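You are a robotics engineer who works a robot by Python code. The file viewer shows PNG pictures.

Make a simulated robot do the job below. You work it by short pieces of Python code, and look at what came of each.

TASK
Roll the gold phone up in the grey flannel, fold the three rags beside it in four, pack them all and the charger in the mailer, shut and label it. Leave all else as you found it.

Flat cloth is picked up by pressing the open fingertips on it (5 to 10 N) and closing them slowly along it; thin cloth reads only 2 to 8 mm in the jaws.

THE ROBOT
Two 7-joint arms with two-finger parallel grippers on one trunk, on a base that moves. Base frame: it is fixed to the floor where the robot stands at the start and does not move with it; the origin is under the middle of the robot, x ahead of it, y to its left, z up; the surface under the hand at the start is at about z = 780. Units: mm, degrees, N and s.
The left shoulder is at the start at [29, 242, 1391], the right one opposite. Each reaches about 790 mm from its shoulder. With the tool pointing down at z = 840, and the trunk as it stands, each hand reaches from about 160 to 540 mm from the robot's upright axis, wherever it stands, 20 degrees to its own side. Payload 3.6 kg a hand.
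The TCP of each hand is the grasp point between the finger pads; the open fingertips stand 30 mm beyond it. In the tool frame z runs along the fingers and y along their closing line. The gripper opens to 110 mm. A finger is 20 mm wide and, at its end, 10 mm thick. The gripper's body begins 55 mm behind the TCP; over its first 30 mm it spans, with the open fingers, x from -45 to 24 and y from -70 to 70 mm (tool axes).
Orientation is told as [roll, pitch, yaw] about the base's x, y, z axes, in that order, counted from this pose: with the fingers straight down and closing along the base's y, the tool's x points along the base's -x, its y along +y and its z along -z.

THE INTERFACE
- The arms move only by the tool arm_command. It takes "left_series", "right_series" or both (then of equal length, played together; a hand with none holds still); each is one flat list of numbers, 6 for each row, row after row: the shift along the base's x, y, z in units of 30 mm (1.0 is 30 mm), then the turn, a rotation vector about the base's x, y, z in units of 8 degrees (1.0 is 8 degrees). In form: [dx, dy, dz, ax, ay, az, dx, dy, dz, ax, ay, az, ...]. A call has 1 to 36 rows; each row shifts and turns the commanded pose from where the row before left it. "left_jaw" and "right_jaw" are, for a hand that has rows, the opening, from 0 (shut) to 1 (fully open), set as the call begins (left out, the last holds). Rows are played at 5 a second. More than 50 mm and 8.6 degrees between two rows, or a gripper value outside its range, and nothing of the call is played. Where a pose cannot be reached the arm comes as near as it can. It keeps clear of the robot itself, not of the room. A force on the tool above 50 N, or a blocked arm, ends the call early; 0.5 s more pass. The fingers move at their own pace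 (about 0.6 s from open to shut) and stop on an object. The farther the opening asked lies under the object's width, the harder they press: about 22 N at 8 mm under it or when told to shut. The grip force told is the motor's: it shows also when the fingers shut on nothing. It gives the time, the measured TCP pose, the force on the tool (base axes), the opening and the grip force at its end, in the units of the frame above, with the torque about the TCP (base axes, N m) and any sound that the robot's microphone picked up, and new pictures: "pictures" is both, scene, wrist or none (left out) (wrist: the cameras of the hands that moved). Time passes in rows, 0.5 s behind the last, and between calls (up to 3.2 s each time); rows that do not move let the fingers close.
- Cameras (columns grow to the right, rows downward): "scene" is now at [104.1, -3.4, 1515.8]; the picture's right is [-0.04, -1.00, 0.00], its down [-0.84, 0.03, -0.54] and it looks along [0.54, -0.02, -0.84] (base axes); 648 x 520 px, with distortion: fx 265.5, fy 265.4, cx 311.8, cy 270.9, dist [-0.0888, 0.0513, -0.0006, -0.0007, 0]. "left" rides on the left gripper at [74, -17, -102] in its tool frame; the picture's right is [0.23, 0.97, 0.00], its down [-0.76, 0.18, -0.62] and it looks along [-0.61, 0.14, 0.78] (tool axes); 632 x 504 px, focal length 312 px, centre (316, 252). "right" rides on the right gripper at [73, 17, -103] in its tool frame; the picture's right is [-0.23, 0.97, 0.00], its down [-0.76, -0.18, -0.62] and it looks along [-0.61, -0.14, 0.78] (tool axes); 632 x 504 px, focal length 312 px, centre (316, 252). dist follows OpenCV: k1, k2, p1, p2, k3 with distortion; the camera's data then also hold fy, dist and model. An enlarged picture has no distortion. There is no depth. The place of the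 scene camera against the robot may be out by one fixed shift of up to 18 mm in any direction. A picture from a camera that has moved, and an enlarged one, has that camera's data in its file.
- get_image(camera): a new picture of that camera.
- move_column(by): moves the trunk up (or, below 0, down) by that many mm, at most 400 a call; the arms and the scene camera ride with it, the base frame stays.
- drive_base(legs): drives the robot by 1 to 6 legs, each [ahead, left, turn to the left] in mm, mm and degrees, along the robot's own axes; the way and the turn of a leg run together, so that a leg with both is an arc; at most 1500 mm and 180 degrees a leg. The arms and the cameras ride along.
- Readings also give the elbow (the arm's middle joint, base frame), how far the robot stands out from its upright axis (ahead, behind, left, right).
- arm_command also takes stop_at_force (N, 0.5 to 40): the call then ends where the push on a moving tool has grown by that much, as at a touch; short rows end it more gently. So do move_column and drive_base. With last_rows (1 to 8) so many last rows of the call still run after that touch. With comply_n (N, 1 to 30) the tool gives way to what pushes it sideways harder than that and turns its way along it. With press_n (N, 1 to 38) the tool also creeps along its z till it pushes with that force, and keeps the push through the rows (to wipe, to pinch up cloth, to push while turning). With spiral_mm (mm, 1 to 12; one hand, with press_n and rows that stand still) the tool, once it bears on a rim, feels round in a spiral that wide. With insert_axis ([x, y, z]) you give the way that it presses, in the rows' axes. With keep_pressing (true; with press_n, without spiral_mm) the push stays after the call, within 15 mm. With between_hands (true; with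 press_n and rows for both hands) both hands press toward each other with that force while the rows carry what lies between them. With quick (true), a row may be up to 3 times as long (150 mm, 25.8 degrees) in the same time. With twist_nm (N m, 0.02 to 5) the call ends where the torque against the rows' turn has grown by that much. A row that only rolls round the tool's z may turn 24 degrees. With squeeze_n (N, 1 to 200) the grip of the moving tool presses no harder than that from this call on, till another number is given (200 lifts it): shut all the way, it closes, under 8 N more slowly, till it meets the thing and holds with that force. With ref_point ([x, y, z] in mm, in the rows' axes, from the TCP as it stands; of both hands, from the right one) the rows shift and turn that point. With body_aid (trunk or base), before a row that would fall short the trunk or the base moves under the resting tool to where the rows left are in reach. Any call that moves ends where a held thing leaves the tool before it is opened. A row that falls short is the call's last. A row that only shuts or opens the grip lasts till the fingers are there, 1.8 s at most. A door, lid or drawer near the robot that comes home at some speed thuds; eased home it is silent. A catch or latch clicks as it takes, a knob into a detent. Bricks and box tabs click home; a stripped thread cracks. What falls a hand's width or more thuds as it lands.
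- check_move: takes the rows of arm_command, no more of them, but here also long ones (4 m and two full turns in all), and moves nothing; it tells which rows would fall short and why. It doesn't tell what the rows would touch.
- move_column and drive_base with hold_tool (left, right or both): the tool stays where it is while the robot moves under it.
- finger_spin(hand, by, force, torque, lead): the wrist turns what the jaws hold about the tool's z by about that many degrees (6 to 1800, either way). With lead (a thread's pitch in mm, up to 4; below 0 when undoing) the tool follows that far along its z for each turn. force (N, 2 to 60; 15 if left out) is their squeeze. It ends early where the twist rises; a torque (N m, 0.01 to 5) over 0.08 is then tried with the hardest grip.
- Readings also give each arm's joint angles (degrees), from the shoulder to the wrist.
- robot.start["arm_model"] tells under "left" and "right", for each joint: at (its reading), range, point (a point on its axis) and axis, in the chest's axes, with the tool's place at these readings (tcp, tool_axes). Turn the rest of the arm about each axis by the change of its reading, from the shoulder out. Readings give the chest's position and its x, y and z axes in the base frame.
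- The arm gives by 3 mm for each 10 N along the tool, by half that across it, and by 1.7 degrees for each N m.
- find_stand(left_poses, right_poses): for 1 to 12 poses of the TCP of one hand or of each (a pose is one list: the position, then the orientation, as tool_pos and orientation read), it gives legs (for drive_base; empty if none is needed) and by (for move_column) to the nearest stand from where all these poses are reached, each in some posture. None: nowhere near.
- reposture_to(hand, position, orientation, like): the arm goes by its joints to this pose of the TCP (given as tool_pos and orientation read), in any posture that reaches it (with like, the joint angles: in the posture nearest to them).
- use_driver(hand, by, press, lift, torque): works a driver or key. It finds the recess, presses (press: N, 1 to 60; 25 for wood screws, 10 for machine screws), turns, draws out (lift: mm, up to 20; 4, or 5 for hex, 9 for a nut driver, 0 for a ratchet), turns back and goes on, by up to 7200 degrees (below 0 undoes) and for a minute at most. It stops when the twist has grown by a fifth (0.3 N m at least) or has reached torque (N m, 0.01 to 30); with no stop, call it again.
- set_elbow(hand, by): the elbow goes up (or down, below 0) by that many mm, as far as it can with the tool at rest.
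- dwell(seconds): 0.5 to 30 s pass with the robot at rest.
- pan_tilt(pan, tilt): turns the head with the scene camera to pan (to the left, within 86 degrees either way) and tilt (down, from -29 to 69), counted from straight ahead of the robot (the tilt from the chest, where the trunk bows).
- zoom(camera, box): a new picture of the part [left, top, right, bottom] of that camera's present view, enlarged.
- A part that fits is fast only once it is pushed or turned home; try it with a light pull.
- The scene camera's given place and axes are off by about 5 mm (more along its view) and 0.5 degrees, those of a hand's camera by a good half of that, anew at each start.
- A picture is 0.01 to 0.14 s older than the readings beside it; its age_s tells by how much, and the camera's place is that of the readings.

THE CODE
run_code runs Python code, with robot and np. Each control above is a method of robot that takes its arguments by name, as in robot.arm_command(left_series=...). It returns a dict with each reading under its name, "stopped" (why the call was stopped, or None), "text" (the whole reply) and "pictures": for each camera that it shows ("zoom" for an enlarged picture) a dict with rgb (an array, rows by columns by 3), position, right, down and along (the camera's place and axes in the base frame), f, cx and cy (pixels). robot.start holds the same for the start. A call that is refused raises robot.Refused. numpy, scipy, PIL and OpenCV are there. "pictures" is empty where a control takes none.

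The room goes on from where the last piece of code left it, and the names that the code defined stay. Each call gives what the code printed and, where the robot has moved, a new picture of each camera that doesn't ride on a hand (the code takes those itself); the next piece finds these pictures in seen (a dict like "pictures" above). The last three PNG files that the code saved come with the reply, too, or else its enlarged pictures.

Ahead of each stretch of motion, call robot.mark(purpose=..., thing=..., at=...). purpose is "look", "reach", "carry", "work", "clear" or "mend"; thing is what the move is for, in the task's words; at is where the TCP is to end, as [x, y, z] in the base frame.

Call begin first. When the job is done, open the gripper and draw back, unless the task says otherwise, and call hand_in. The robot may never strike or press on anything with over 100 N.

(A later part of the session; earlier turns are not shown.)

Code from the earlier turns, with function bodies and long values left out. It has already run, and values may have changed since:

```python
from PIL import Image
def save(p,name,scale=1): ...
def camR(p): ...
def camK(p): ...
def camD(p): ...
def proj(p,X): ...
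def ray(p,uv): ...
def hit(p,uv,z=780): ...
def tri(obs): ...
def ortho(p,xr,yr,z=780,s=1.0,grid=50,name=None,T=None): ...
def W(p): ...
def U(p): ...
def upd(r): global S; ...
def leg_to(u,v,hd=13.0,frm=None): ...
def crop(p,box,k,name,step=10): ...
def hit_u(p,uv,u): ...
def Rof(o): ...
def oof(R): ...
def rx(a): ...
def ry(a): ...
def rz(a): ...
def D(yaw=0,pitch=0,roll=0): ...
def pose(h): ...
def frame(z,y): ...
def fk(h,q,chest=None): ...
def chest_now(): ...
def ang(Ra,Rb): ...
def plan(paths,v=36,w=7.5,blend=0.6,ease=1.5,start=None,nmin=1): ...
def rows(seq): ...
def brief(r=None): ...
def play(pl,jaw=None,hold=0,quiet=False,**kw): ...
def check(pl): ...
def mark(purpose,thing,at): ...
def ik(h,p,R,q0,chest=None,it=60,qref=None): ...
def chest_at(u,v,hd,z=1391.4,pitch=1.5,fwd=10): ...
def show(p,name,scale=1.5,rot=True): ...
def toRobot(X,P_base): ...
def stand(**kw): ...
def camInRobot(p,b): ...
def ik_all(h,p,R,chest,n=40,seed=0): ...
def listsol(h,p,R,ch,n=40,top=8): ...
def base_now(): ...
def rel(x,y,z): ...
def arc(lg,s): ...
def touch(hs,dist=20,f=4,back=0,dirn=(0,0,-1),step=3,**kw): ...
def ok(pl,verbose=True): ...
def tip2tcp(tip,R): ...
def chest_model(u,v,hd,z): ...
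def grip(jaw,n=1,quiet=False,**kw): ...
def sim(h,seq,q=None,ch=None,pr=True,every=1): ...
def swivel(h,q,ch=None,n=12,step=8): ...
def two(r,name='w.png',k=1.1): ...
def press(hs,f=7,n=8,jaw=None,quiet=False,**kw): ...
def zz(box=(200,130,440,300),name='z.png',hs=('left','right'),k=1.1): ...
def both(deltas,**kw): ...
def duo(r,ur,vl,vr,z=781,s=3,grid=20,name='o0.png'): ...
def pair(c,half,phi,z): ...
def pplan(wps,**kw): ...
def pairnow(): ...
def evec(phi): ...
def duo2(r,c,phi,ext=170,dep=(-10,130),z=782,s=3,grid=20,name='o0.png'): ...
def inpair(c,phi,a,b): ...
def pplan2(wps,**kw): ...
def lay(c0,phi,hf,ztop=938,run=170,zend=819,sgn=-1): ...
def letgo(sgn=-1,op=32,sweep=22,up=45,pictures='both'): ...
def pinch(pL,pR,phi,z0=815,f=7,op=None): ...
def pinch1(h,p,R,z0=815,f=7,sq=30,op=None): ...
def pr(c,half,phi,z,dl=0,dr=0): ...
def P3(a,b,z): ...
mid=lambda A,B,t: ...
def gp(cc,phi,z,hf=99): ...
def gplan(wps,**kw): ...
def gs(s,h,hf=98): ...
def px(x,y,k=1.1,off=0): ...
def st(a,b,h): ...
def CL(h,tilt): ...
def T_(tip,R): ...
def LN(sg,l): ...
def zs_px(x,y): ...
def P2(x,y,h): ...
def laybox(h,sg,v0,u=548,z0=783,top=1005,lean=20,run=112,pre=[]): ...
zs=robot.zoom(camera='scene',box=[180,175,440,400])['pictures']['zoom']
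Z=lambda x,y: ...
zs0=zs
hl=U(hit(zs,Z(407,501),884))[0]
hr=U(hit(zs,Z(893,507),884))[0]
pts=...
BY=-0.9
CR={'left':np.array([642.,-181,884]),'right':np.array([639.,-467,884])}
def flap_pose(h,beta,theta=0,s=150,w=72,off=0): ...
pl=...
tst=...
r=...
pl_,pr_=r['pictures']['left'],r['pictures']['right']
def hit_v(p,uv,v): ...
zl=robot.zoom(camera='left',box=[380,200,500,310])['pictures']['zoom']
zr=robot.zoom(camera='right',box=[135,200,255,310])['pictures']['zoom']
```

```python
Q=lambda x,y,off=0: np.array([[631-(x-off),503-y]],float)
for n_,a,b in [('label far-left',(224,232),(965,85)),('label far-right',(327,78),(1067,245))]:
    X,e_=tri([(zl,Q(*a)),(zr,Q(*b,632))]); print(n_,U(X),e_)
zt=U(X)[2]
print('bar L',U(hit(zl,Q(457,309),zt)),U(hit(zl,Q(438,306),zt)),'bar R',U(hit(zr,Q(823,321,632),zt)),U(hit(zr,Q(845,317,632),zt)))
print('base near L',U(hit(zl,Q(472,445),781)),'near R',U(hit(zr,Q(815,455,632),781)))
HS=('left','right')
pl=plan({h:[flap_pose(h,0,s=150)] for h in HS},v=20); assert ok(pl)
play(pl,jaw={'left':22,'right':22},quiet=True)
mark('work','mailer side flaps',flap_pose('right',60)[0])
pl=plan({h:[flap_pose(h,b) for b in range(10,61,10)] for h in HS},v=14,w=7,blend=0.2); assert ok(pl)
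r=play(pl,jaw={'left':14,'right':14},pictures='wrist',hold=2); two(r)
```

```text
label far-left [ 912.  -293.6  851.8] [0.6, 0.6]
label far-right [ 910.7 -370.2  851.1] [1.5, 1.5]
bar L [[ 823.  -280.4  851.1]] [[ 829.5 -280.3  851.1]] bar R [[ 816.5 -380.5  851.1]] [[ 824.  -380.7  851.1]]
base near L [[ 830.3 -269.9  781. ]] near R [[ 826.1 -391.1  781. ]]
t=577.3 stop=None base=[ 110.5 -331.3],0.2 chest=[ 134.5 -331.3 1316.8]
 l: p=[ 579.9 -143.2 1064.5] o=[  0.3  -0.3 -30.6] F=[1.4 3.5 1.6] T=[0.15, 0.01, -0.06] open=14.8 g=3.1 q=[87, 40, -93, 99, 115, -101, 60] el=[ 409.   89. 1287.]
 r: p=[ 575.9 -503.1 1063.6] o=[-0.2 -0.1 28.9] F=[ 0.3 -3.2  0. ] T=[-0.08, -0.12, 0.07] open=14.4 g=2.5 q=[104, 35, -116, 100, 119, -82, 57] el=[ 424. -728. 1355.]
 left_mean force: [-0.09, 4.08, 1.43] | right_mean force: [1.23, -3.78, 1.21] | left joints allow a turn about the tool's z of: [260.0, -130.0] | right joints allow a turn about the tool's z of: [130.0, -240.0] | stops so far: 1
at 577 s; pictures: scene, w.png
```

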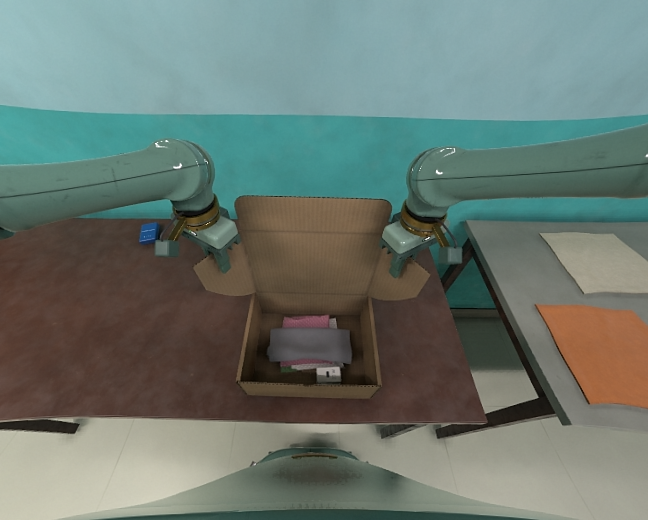

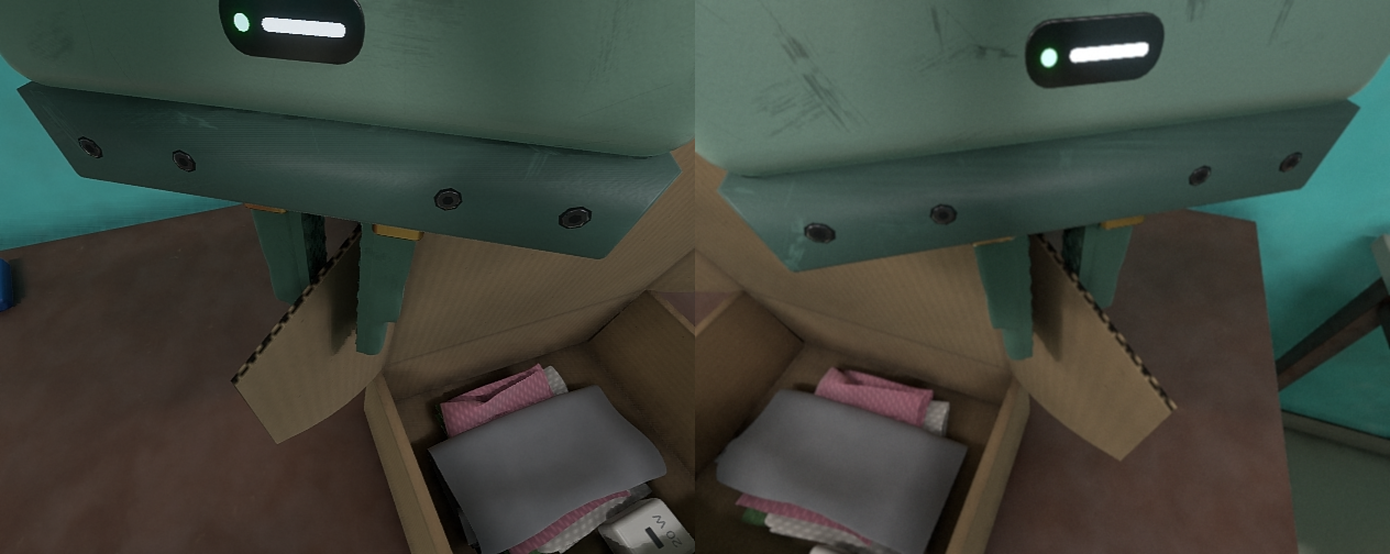

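```python
def headzoom(box=(170,180,450,405),name='z2.png'):
    z=robot.zoom(camera='scene',box=list(box))['pictures']['zoom']; Image.fromarray(z['rgb'].astype(np.uint8)).resize((1296,1040),Image.LANCZOS).save(name); return z
zs=headzoom()
pl_,pr_=r['pictures']['left'],r['pictures']['right']
print('L hinge corner',U(hit(pl_,P2(383,372,'l'),884)),'R hinge corner',U(hit(pr_,P2(1014,377,'r'),884)))
print('L tip',U(hit(pl_,P2(232,381,'l'),1060)),'low',U(hit(pl_,P2(278,443,'l'),977)))
print('R tip',U(hit(pr_,P2(1177,408,'r'),1058)),'low',U(hit(pr_,P2(1121,461,'r'),975)))
```

```text
L hinge corner [[ 615.2 -187.8  884. ]] R hinge corner [[ 606.7 -471.3  884. ]]
L tip [[ 559.9  -99.8 1060. ]] low [[ 560.5 -101.4  977. ]]
R tip [[ 545.7 -555.3 1058. ]] low [[ 546.  -553.4  975. ]]
at 577 s; pictures: z2.png
```

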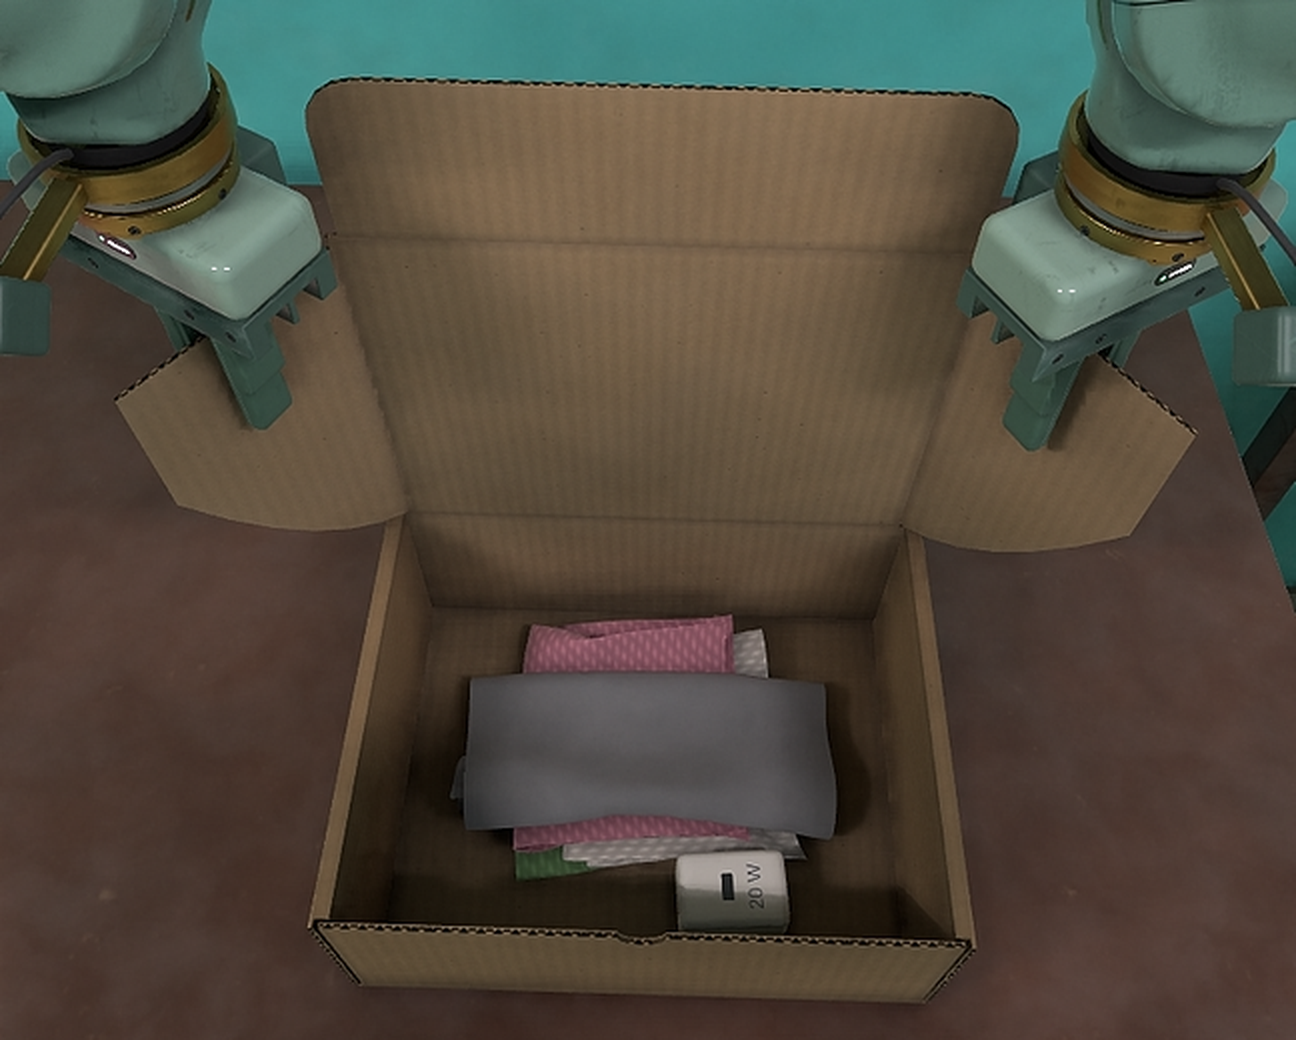

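```python
from scipy.optimize import least_squares
def boxpts(x):
    "x: hinge mid u,v, yaw, theta, betaL, betaR, gamma (head frame)"
    u0,v0,yw,th,bl,br,ga=x; O=np.array([u0,v0,884.]); B=rz(yw); L=B@ry(-th); out={}
    for n_,sg,b in (('L',1,bl),('R',-1,br)):
        out['foot'+n_]=O+B@[0,sg*G['hw'],0]
        out['ftop'+n_]=O+B@[-G['dep'],sg*G['ow'],0]
        out['fbot'+n_]=O+B@[-G['dep2'],sg*G['bw'],-103]
        out['tip'+n_]=O+L@(np.array([0,sg*G['hw'],0])+rz(sg*b)@[0,sg*G['w'],G['s1']])
        out['low'+n_]=O+L@(np.array([0,sg*G['hw'],0])+rz(sg*b)@[0,sg*G['w'],G['s0']])
        out['lid'+n_]=O+L@[0,sg*G['lw'],G['L']]
        out['tuck'+n_]=O+L@(np.array([0,0,G['L']])+ry(-ga)@[0,sg*G['tw'],G['T']])
    return out
G=dict(hw=140.7,dep=224.4,ow=149.7,dep2=227.8,bw=146.6,w=104,s1=176,s0=93,lw=139,L=220,tw=116,T=80)
def fitbox(z,obs,x0,fix={}):
    free=[i for i in range(7) if i not in fix]
    def full(y):
        x=np.array(x0,float); x[free]=y
        for i,v in fix.items(): x[i]=v
        return x
    def res(y):
        P=boxpts(full(y)); return np.concatenate([proj(z,W(P[k][None]))[0]*2-np.array(v) for k,v in obs.items()])
    s=least_squares(res,np.array(x0,float)[free]); x=full(s.x)
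    print('u,v,yaw,theta,bL,bR,gamma',x.round(1),'rms px',np.sqrt((s.fun**2).mean()).round(1)); return x
X0=fitbox(zs0,dict(footL=(407,501),footR=(893,507),ftopL=(315,896),ftopR=(962,908),fbotL=(361,965),fbotR=(915,973),tipL=(121,276),tipR=(1176,294),lowL=(175,392),lowR=(1120,408),lidL=(329,207),lidR=(970,217),tuckL=(345,45),tuckR=(955,55)),[634,-326,-1,0,0,0,0])
X1=fitbox(zs,dict(footL=(409,511),footR=(901,525),ftopL=(311,922),ftopR=(975,945),fbotL=(359,984),fbotR=(925,1002),tipL=(115,401),tipR=(1197,435),lowL=(178,505),lowR=(1130,535),lidL=(326,235),tuckL=(342,79),tuckR=(982,94)),X0)
```

```text
u,v,yaw,theta,bL,bR,gamma [ 633.8 -325.9   -1.    -0.1   -0.2   -0.3   -0.1] rms px 1.8
u,v,yaw,theta,bL,bR,gamma [ 609.5 -330.7   -1.7    2.1   33.4   35.3   -0. ] rms px 1.7
at 577 s; pictures: none, as the robot has not moved
```

```python
BY=-1.7
CR={'left':np.array([617.,-186,884]),'right':np.array([609.5,-471,884])}
mark('mend','mailer side flaps',flap_pose('right',20,1)[0])
pl=plan({h:[flap_pose(h,20,1,s=148,w=76)] for h in HS},v=14,w=7); assert ok(pl)
r=play(pl,jaw={'left':60,'right':60},pictures='wrist',hold=1); two(r); zs=headzoom()
```

```text
t=579.7 stop=None base=[ 110.5 -331.3],0.2 chest=[ 134.5 -331.3 1316.9]
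 l: p=[ 590.3 -114.5 1061.6] o=[  0.6  -0.1 -71.9] F=[ 0.2 -0.   0.5] T=[0.02, 0.03, -0.01] open=59.9 g=0.1 q=[82, 43, -86, 97, 114, -105, 16] el=[ 396.  103. 1271.]
 r: p=[ 578.2 -540.6 1062.1] o=[-0.7 -0.7 68.2] F=[0.1 0.1 0.1] T=[-0.0, 0.03, 0.01] open=59.6 g=0.0 q=[99, 42, -110, 101, 116, -86, 15] el=[ 404. -761. 1333.]
 left joints allow a turn about the tool's z of: [210.0, -180.0] | right joints allow a turn about the tool's z of: [170.0, -200.0] | stops so far: 1
at 580 s; pictures: scene, w.png, z2.png
```

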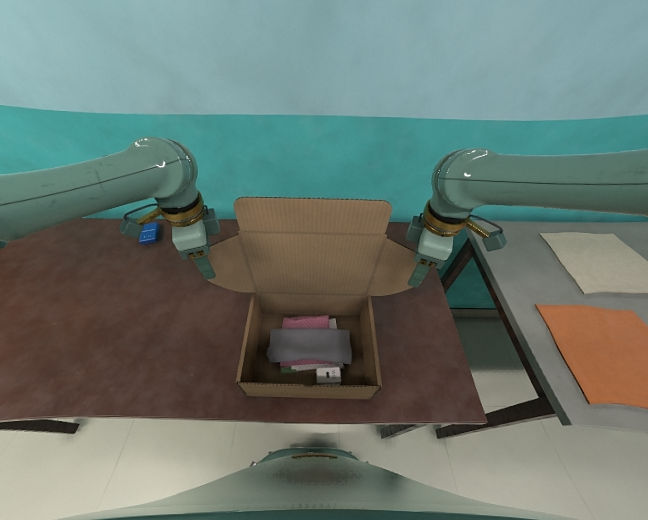

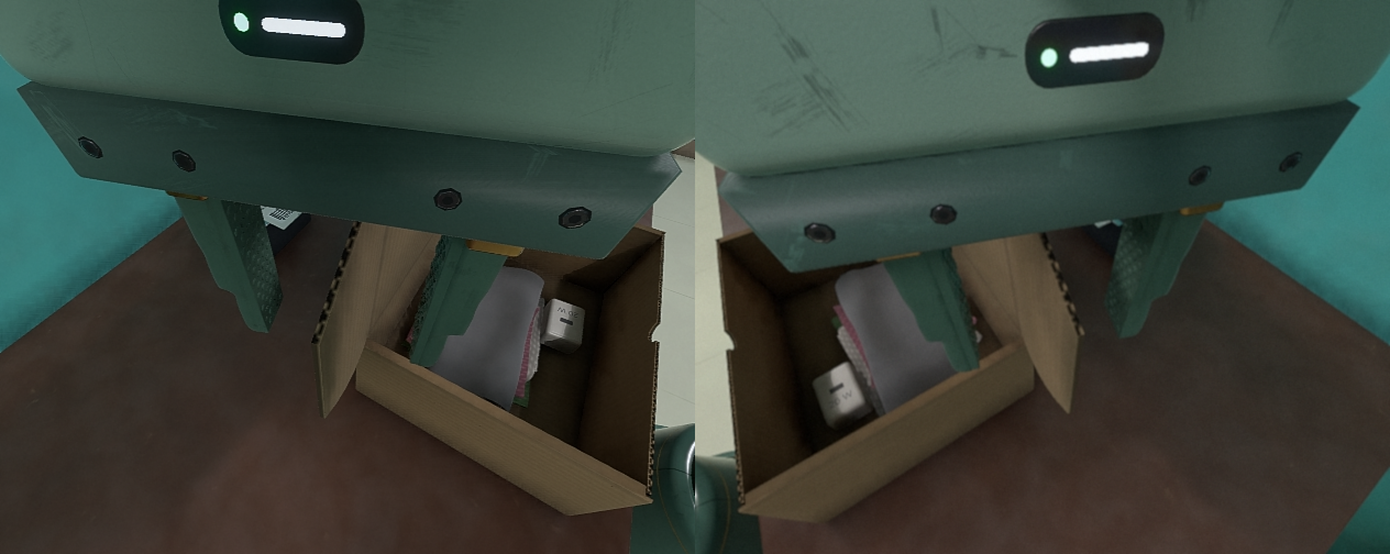

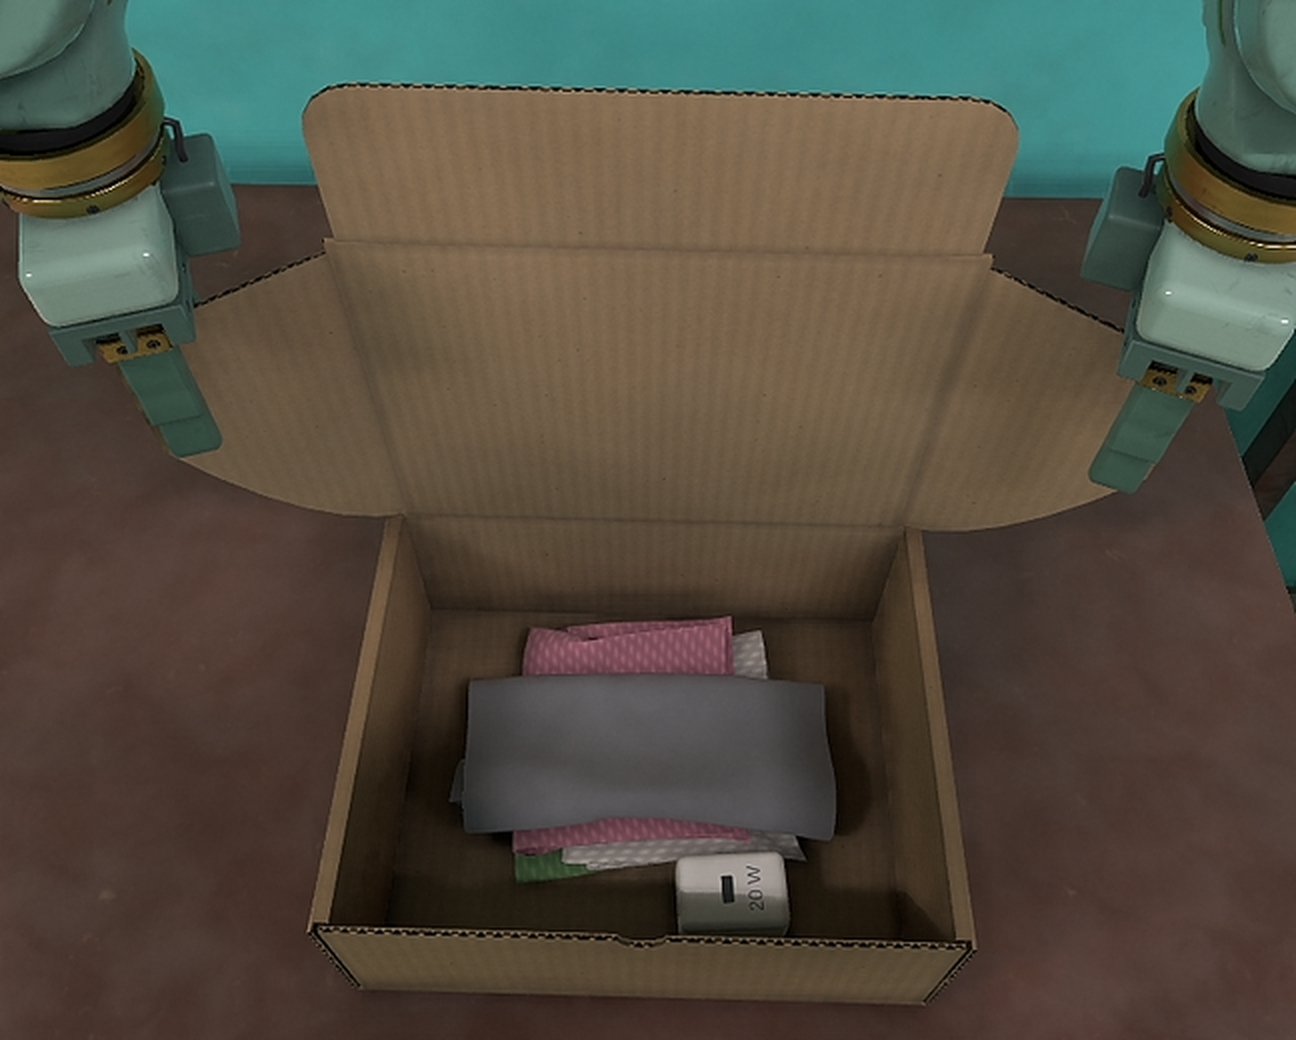

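```python
X2=fitbox(zs,dict(footL=(407,514),footR=(901,527),ftopL=(310,925),ftopR=(975,947),fbotL=(358,987),fbotR=(925,1004),lidL=(324,239),lidR=(992,255),tuckL=(340,85),tuckR=(982,99)),X1,fix={4:15,5:15})
pl_,pr_=r['pictures']['left'],r['pictures']['right']
for n_,pic,h,a,b,c_ in (('L',pl_,'l',(313,343),(324,417),(360,223)),('R',pr_,'r',(1084,334),(1070,414),(1043,236))):
    t_=U(hit(pic,P2(*a,h),1055))[0]; l_=U(hit(pic,P2(*b,h),974))[0]; r_=U(hit(pic,P2(*c_,h),1076))[0]
    print(n_,'tip',t_,'low',l_,'edge',r_,'dir',np.degrees(np.arctan2(r_[0]-t_[0],abs(t_[1]-r_[1]))).round(1))
print(U(hit(pl_,P2(357,345,'l'),884)),U(hit(pr_,P2(1033,338,'r'),884)))
```

```text
u,v,yaw,theta,bL,bR,gamma [ 608.1 -330.4   -1.7    2.5   15.    15.    -0.2] rms px 2.0
L tip [ 591.7  -93.7 1055. ] low [592.1 -92.3 974. ] edge [ 597.2 -135.7 1076. ] dir 7.5
R tip [ 580.8 -562.7 1055. ] low [ 580.3 -565.1  974. ] edge [ 584.8 -531.  1076. ] dir 7.2
[[ 620.9 -179.4  884. ]] [[ 617.3 -473.7  884. ]]
at 580 s; pictures: none, as the robot has not moved
```

```python
def shifted(p,d):
    q=dict(p); q['position']=np.array(p['position'])+W(d); return q
def boxpts2(x,G):
    u0,v0,yw,th,bl,br,ga=x; O=np.array([u0,v0,G['z']]); B=rz(yw); L=B@ry(-th); out={}; H=G['z']-781
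    for n_,sg,b in (('L',1,bl),('R',-1,br)):
        out['foot'+n_]=O+B@[0,sg*G['hw'],0]
        out['ftop'+n_]=O+B@[-G['dep'],sg*G['ow'],0]; out['fbot'+n_]=O+B@[-G['dep'],sg*G['ow'],-H]
        out['btop'+n_]=O+B@[G['bk'],sg*G['ow'],0]; out['bbot'+n_]=O+B@[G['bk'],sg*G['ow'],-H]
        out['tip'+n_]=O+L@(np.array([0,sg*G['hw'],0])+rz(sg*b)@[0,sg*G['w'],G['s1']])
        out['low'+n_]=O+L@(np.array([0,sg*G['hw'],0])+rz(sg*b)@[0,sg*G['w'],G['s0']])
        out['lid'+n_]=O+L@[0,sg*(G['hw']-1.5),G['L']]
        out['tuck'+n_]=O+L@(np.array([0,0,G['L']])+ry(-ga)@[0,sg*G['tw'],G['T']])
    return out
o0=dict(footL=(407,501),footR=(893,507),ftopL=(315,896),ftopR=(962,908),fbotL=(361,965),fbotR=(915,973),tipL=(121,276),tipR=(1176,294),lowL=(175,392),lowR=(1120,408),lidL=(329,207),lidR=(970,217),tuckL=(345,45),tuckR=(955,55),btopL=(386,499),btopR=(910,508))
o2=dict(footL=(407,514),footR=(901,527),ftopL=(310,925),ftopR=(975,947),fbotL=(358,987),fbotR=(925,1004),lidL=(324,239),lidR=(992,255),tuckL=(340,85),tuckR=(982,99))
oL=dict(tipL=(315,343),lowL=(324,417),btopL=(357,345),bbotL=(356,388),ftopL=(650,503),fbotL=(570,516))
oR=dict(tipR=(1082,334),lowR=(1070,414),btopR=(1033,338),bbotR=(1035,391),ftopR=(741,512),fbotR=(820,523))
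keys=['z','hw','dep','ow','bk','w','s1','s0','L','tw','T']; g0=[884,138,224,148,0,100,176,93,220,114,80]
def unpack(y):
    G=dict(zip(keys,y[:11])); dh=y[11:14]; a=[*y[14:17],0,0,0,0]; b=[*y[17:23],0]; return G,dh,a,b,y[23:26],y[26:29]
def res(y):
    G,dh,a,b,dl,dr=unpack(y); Pa,Pb=boxpts2(a,G),boxpts2(b,G); o=[]
    for z,ob,P in((zs0,o0,Pa),(zs,o2,Pb)):
        z=shifted(z,dh); o+=[(proj(z,W(P[k][None]))[0]*2-np.array(v))/2 for k,v in ob.items()]
    for p,ob,h,d in((pl_,oL,'l',dl),(pr_,oR,'r',dr)):
        p=shifted(p,d); o+=[(proj(p,W(Pb[k][None]))[0]-P2(*v,h)[0]) for k,v in ob.items()]
    o+=[dl/2.5,dr/2.5,dh/12]
    return np.concatenate(o)
s_=least_squares(res,np.r_[g0,7,0,-8,640,-326,-1,615,-330,-1.7,2.5,10,10,np.zeros(6)])
G2,DH,a_,b_,dl,dr=unpack(s_.x); print({k:round(v,1) for k,v in G2.items()}); print('head',DH,'dl',dl,'dr',dr); print(np.round(a_,1),np.round(b_,1),np.sqrt((s_.fun**2).mean()))
```

```text
{'z': np.float64(891.6), 'hw': np.float64(140.1), 'dep': np.float64(223.8), 'ow': np.float64(149.6), 'bk': np.float64(1.6), 'w': np.float64(102.8), 's1': np.float64(177.5), 's0': np.float64(95.3), 'L': np.float64(220.8), 'tw': np.float64(115.6), 'T': np.float64(79.9)}
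head [ 8.1 -0.1  7.4] dl [ 0.3 -0.1  1.8] dr [-0.7  0.1 -2. ]
[ 640.7 -325.9   -1.     0.     0.     0.     0. ] [ 614.9 -330.2   -1.4    2.4   14.9   16.3    0. ] 1.1637047067311237
at 580 s; pictures: none, as the robot has not moved
```

```python
BX=dict(u=614.9,v=-330.2,yaw=-1.4,z=890.5)
def lidframe(theta,du=0):
    return np.array([BX['u']+du,BX['v'],BX['z']]),rz(BX['yaw'])@ry(-theta)
def flap_pose(h,beta,theta=0,s=158,w=84,lam=20,du=0):
    sg=1 if h=='left' else -1; O,L=lidframe(theta,du); M=L@rz(sg*beta)
    tip=O+L@[0,sg*139.5,0]+M@[0,sg*w,s]; R=M@rx(-sg*lam)@D(-sg*90)
    return T_(tip,R)
print(flap_pose('left',0)[1][:,2],flap_pose('left',90,54,du=30),flap_pose('right',90,54,du=30))
st0={h:pose(h) for h in HS}
tst=plan({h:[flap_pose(h,15.5,2.4)]+[flap_pose(h,b,2.4) for b in (40,65,93)]+[flap_pose(h,93,t,du=t*0.6) for t in (18,36,54)] for h in HS},v=49,w=8.5,blend=0,ease=0.1)
print(len(tst['left']),ok(tst))
for h in HS: sim(h,tst[h],every=3)
```

```text
[-0.  -0.3 -0.9] (array([ 442.3, -185.7,  923.7]), array([[-0.3,  0. ,  1. ],
       [ 0. ,  1. , -0. ],
       [-1. , -0. , -0.3]])) (array([ 435.5, -464.6,  923.7]), array([[-0.3,  0. ,  1. ],
       [ 0. ,  1. , -0. ],
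       [-1. ,  0. , -0.3]]))
19 True
[ 589. -109. 1067.] [ 79.  48. -81. 100. 112. -98.   8.] 0 el [ 377.  123. 1263.]
[ 570. -108. 1075.] [ 72.  57. -76. 111. 105. -82.  11.] 0 el [ 333.  159. 1254.]
[ 539. -133. 1073.] [ 73.  57. -80. 124.  90. -85.  53.] 0 el [ 335.  158. 1255.]
[ 522. -169. 1073.] [ 76.  48. -85. 129.  86. -99.  98.] 0 el [ 372.  125. 1251.]
[ 494. -192. 1050.] [  74.   41.  -94.  136.   72. -112.  133.] 0 el [ 390.   96. 1228.]
[ 453. -191.  980.] [  56.   39. -113.  134.   22. -121.  149.] 0 el [ 351.   85. 1148.]
[ 445. -191.  924.] [  46.   33. -121.  115.   -1. -124.  161.] 0 el [ 330.   60. 1105.]
[ 577. -548. 1067.] [  97.   49. -106.  104.  113.  -80.    8.] 0 el [ 383. -787. 1324.]
[ 559. -550. 1075.] [  94.   59. -103.  115.  103.  -67.   14.] 0 el [ 340. -825. 1312.]
[ 529. -523. 1073.] [  96.   57. -107.  127.   86.  -72.   61.] 0 el [ 351. -817. 1317.]
[ 514. -486. 1073.] [  97.   45. -109.  131.   83.  -85.  107.] 0 el [ 395. -774. 1323.]
[ 488. -462. 1050.] [  95.   34. -117.  136.   72. -101.  148.] 0 el [ 430. -724. 1311.]
[ 447. -460.  980.] [  64.   30. -123.  133.   39. -136.  170.] 0 el [ 394. -709. 1165.]
[ 438. -460.  924.] [  47.   28. -122.  114.   10. -135.  170.] 0 el [ 343. -699. 1099.]
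at 580 s; pictures: scene
```

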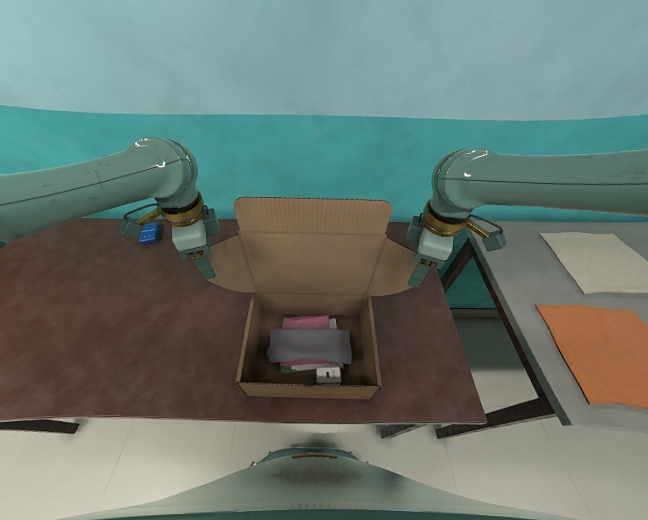

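```python
pl=plan({h:[flap_pose(h,15.5,2.4)] for h in HS},v=14,w=6); assert ok(pl)
mark('reach','mailer side flaps',flap_pose('right',15.5,2.4)[0])
play(pl,jaw={'left':24,'right':24},quiet=True)
r=grip({'left':0,'right':0},n=2,squeeze_n=22)
mark('work','mailer side flaps',flap_pose('right',93,2.4)[0])
pl=plan({h:[flap_pose(h,b,2.4) for b in np.linspace(25,93,8)] for h in HS},v=14,w=6,blend=0.2); assert ok(pl)
r=play(pl,jaw={'left':0,'right':0},pictures='wrist',hold=2); two(r); zs=headzoom()
```

```text
t=582.0 stop=None base=[ 110.5 -331.3],0.2 chest=[ 134.4 -331.1 1316.8]
 l: p=[ 587.   -99.3 1074.8] o=[  2.2 -20.8 -76.9] F=[-0.  -1.9  0.5] T=[-0.07, 0.2, -0.13] open=2.6 g=22.1 q=[72, 55, -74, 103, 112, -86, -7] el=[ 343.  151. 1252.]
 r: p=[ 577.  -559.8 1075.5] o=[ -2.4 -20.4  74.3] F=[-0.3  1.4  0.7] T=[0.04, 0.13, 0.17] open=2.6 g=22.3 q=[92, 58, -101, 107, 113, -70, -7] el=[ 347. -820. 1308.]
 left_mean force: [0.36, -1.08, 0.43] | right_mean force: [-0.37, 0.7, 0.42] | left joints allow a turn about the tool's z of: [170.0, -180.0] | right joints allow a turn about the tool's z of: [190.0, -170.0] | stops so far: 1
t=585.5 stop=None base=[ 110.5 -331.3],0.3 chest=[ 134.1 -331.  1317.6]
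 l: p=[ 516.9 -192.9 1073.1] o=[  0.1 -22.3   1.4] F=[ 1.  -0.4  0.4] T=[-0.13, 0.08, -0.2] open=2.6 g=21.6 q=[79, 40, -88, 128, 89, -109, 124] el=[ 401.   91. 1254.]
 r: p=[ 509.6 -462.  1072.7] o=[  0.2 -22.4  -4. ] F=[-0.6  2.3  0.9] T=[0.17, 0.04, 0.41] open=2.6 g=21.9 q=[99, 36, -110, 129, 87, -93, 130] el=[ 422. -735. 1332.]
 left_mean force: [1.03, -0.28, 0.63] | right_mean force: [-1.07, 2.27, 0.82] | left joints allow a turn about the tool's z of: [290.0, -40.0] | right joints allow a turn about the tool's z of: [40.0, -300.0] | stops so far: 1
at 586 s; pictures: scene, w.png, z2.png
```

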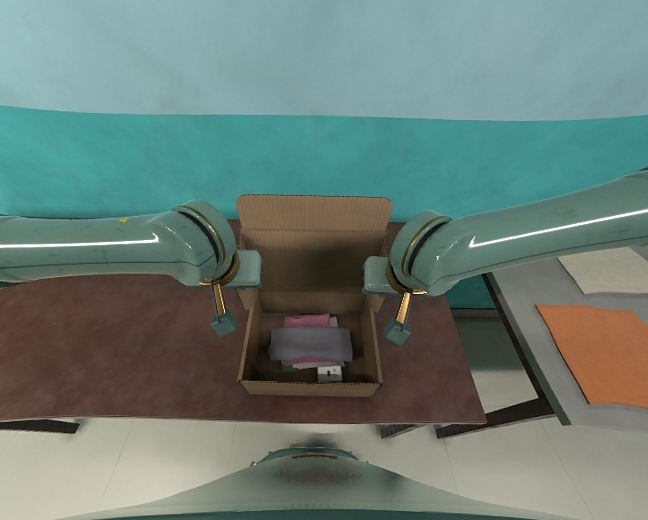

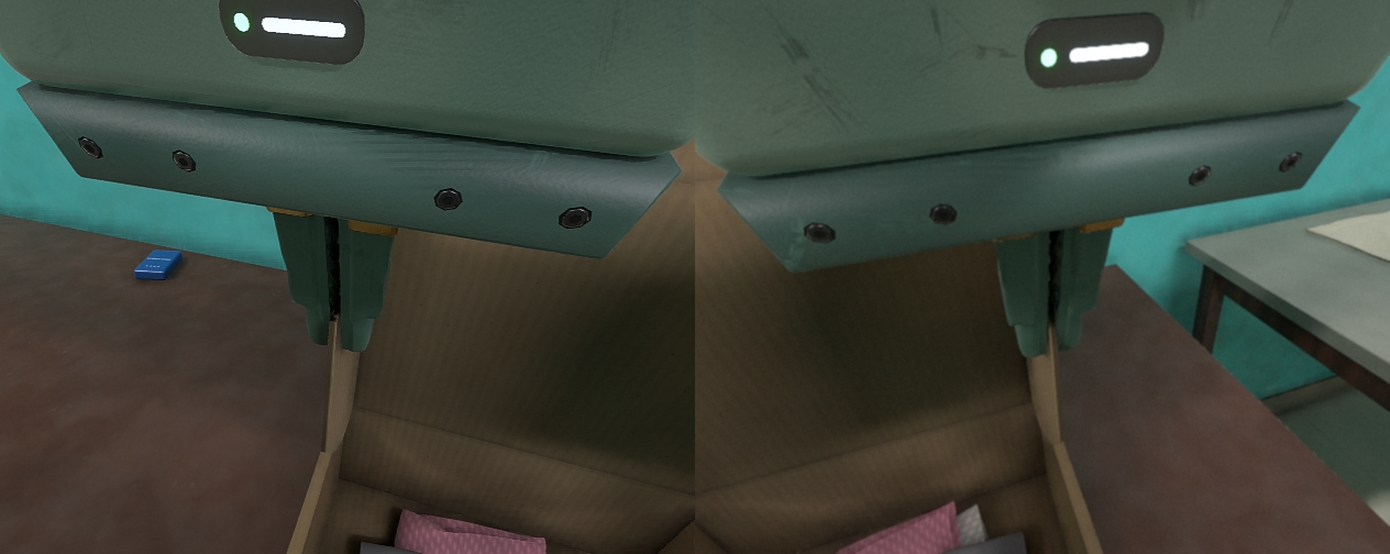

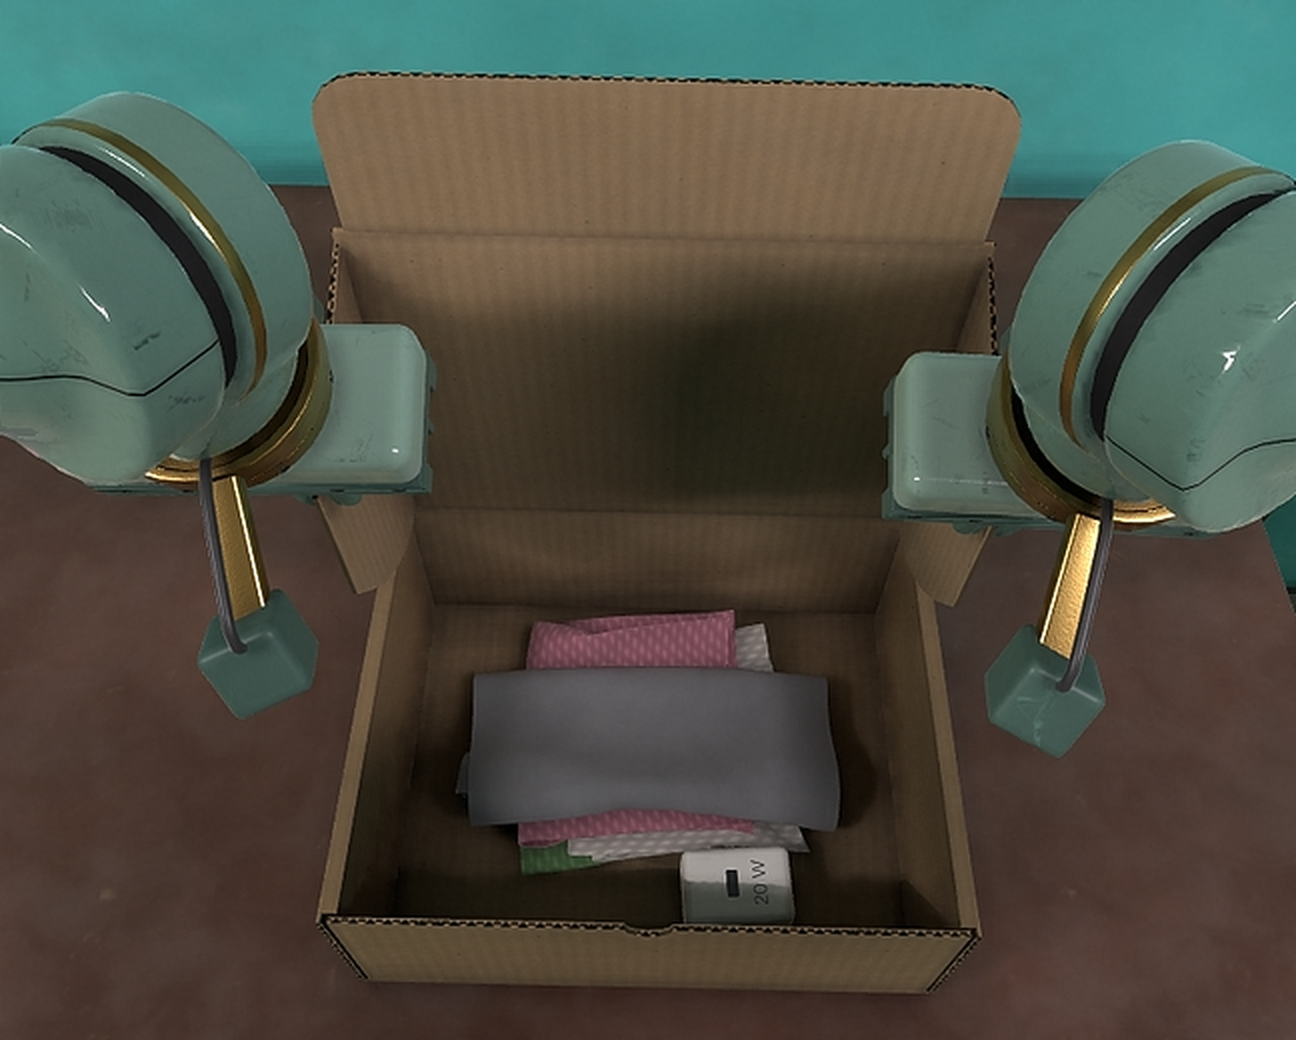

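```python
def fit2(z,obs,x0,fix={},hands=[]):
    z=shifted(z,DH); free=[i for i in range(7) if i not in fix]
    def full(y):
        x=np.array(x0,float); x[free]=y
        for i,v in fix.items(): x[i]=v
        return x
    def res(y):
        P=boxpts2(full(y),G2); return np.concatenate([proj(z,W(P[k][None]))[0]*2-np.array(v) for k,v in obs.items()])
    s=least_squares(res,np.array(x0,float)[free]); x=full(s.x)
    print('u,v,yaw,theta,bL,bR,gamma',x.round(1),'rms px',np.sqrt((s.fun**2).mean()).round(1)); return x
X3=fit2(zs,dict(footL=(416,507),footR=(906,519),ftopL=(318,914),ftopR=(981,934),fbotL=(365,979),fbotR=(930,993),lidL=(332,228),lidR=(995,243),tuckL=(349,73),tuckR=(987,86),lowL=(357,592),lowR=(953,606)),[615,-330,-1.4,2,90,90,0])
zz((240,10,400,150))
```

```text
u,v,yaw,theta,bL,bR,gamma [ 619.8 -332.8   -1.5    2.1   92.3   93.2   -0.6] rms px 1.9
at 586 s; pictures: z.png
```

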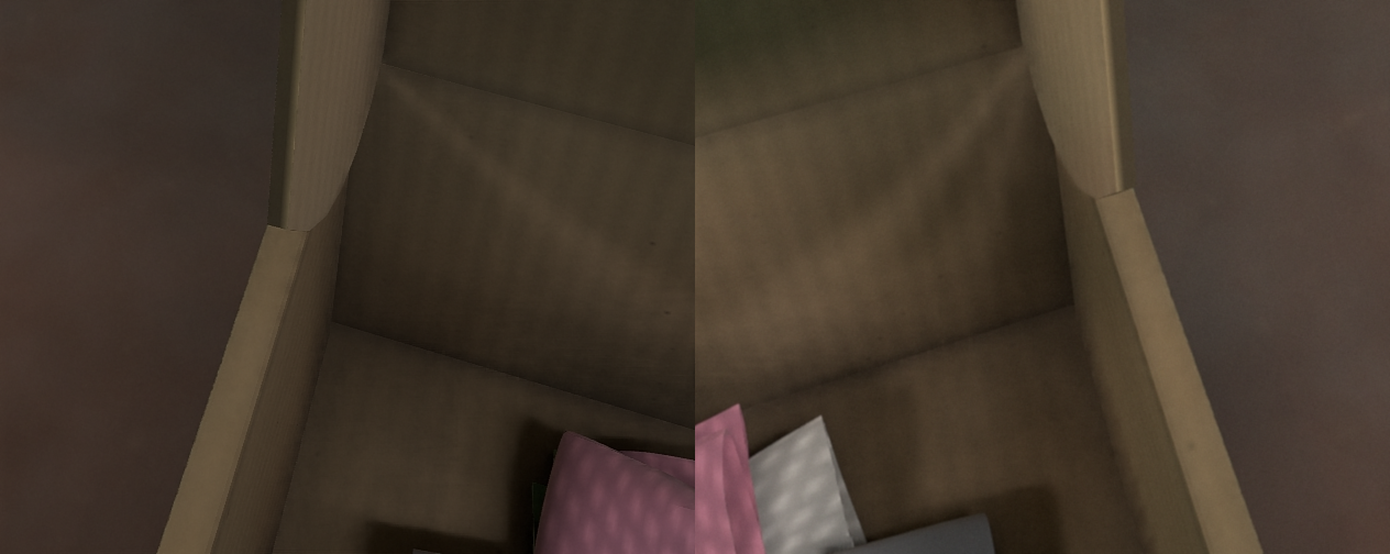

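```python
H0=np.array([619.8,-332.8,891.]); YW=-1.5
P0={h:pose(h) for h in HS}
def lidrot(h,dth,du):
    M=rz(YW)@ry(-dth)@rz(-YW); p,R=P0[h]; return (H0+M@(p-H0)+[du,0,0],M@R)
pl=plan({h:[lidrot(h,t,0.5*t) for t in np.linspace(4,30,6)] for h in HS},v=14,w=5,blend=0.2); assert ok(pl)
mark('work','mailer lid',lidrot('right',51,26)[0])
r=play(pl,jaw={'left':0,'right':0},pictures='wrist'); two(r)
pl=plan({h:[lidrot(h,t,0.5*t) for t in np.linspace(34,51,4)] for h in HS},v=14,w=5,blend=0.2); print(ok(pl))
```

```text
t=587.8 stop=None base=[ 110.4 -331.2],0.3 chest=[ 133.5 -331.5 1317.1]
 l: p=[ 453.3 -192.2  998.3] o=[ -2.3 -53.2   2.5] F=[-3.2 -2.2  5.4] T=[0.05, -0.37, -0.33] open=2.6 g=21.7 q=[60, 39, -111, 138, 32, -123, 148] el=[ 362.   88. 1164.]
 r: p=[ 447.4 -459.6  995.9] o=[  2.9 -53.   -6.3] F=[0.6 2.  2.7] T=[-0.09, -0.36, 0.27] open=2.6 g=22.4 q=[66, 32, -118, 136, 45, -134, 167] el=[ 397. -715. 1177.]
 left joints allow a turn about the tool's z of: [360.0, -130.0] | right joints allow a turn about the tool's z of: [30.0, -360.0] | stops so far: 1
True
at 588 s; pictures: scene, w.png
```

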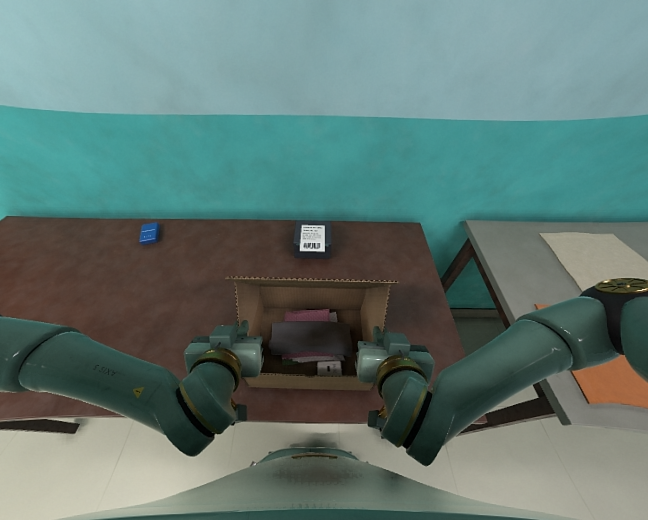

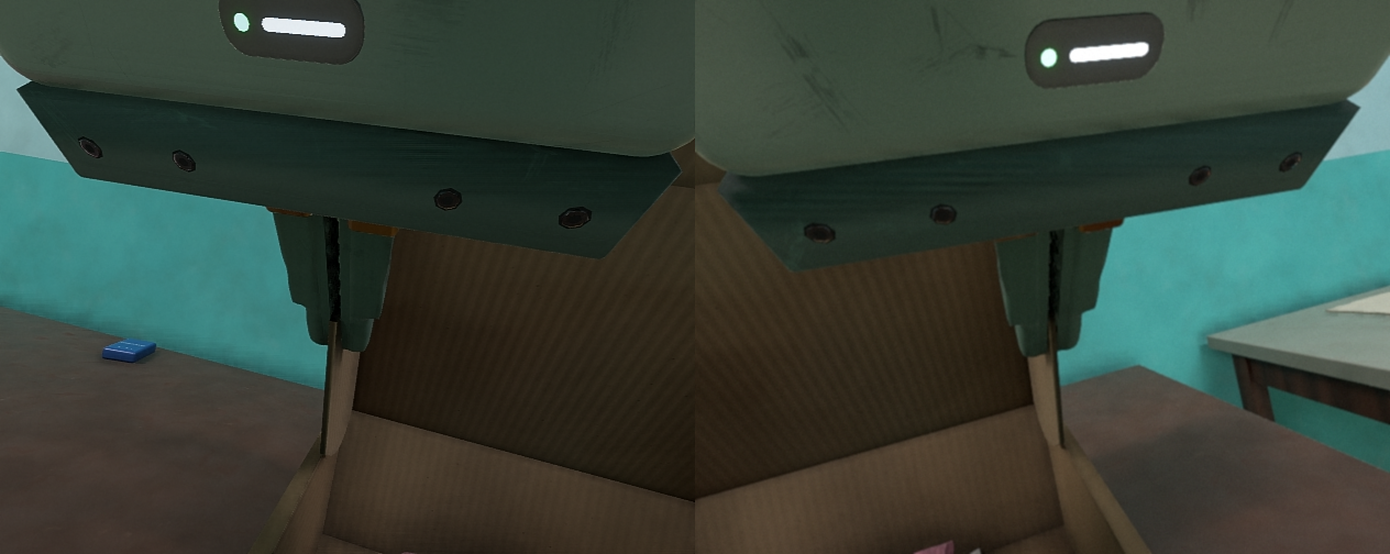

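```python
r=play(pl,jaw={'left':0,'right':0},pictures='wrist',hold=2); two(r); zs=headzoom((190,255,440,440))
```

```text
t=589.7 stop=None base=[ 110.5 -331.3],0.2 chest=[ 133.4 -331.6 1317.2]
 l: p=[ 439.7 -190.7  923.9] o=[ -8.5 -73.2   8.1] F=[-3.6 -3.2  8.9] T=[0.1, -0.43, -0.5] open=2.6 g=22.3 q=[40, 36, -113, 116, -9, -117, 152] el=[ 303.   74. 1094.]
 r: p=[ 433.6 -459.9  921. ] o=[  5.5 -73.   -8.1] F=[1.6 2.5 0.1] T=[-0.27, -0.29, 0.29] open=2.6 g=22.2 q=[43, 30, -118, 115, 4, -130, 163] el=[ 325. -708. 1090.]
 left_mean force: [-2.93, -3.89, 8.98] | right_mean force: [1.0, 2.86, -0.02] | left joints allow a turn about the tool's z of: [360.0, -110.0] | right joints allow a turn about the tool's z of: [90.0, -360.0] | stops so far: 1
at 590 s; pictures: scene, w.png, z2.png
```

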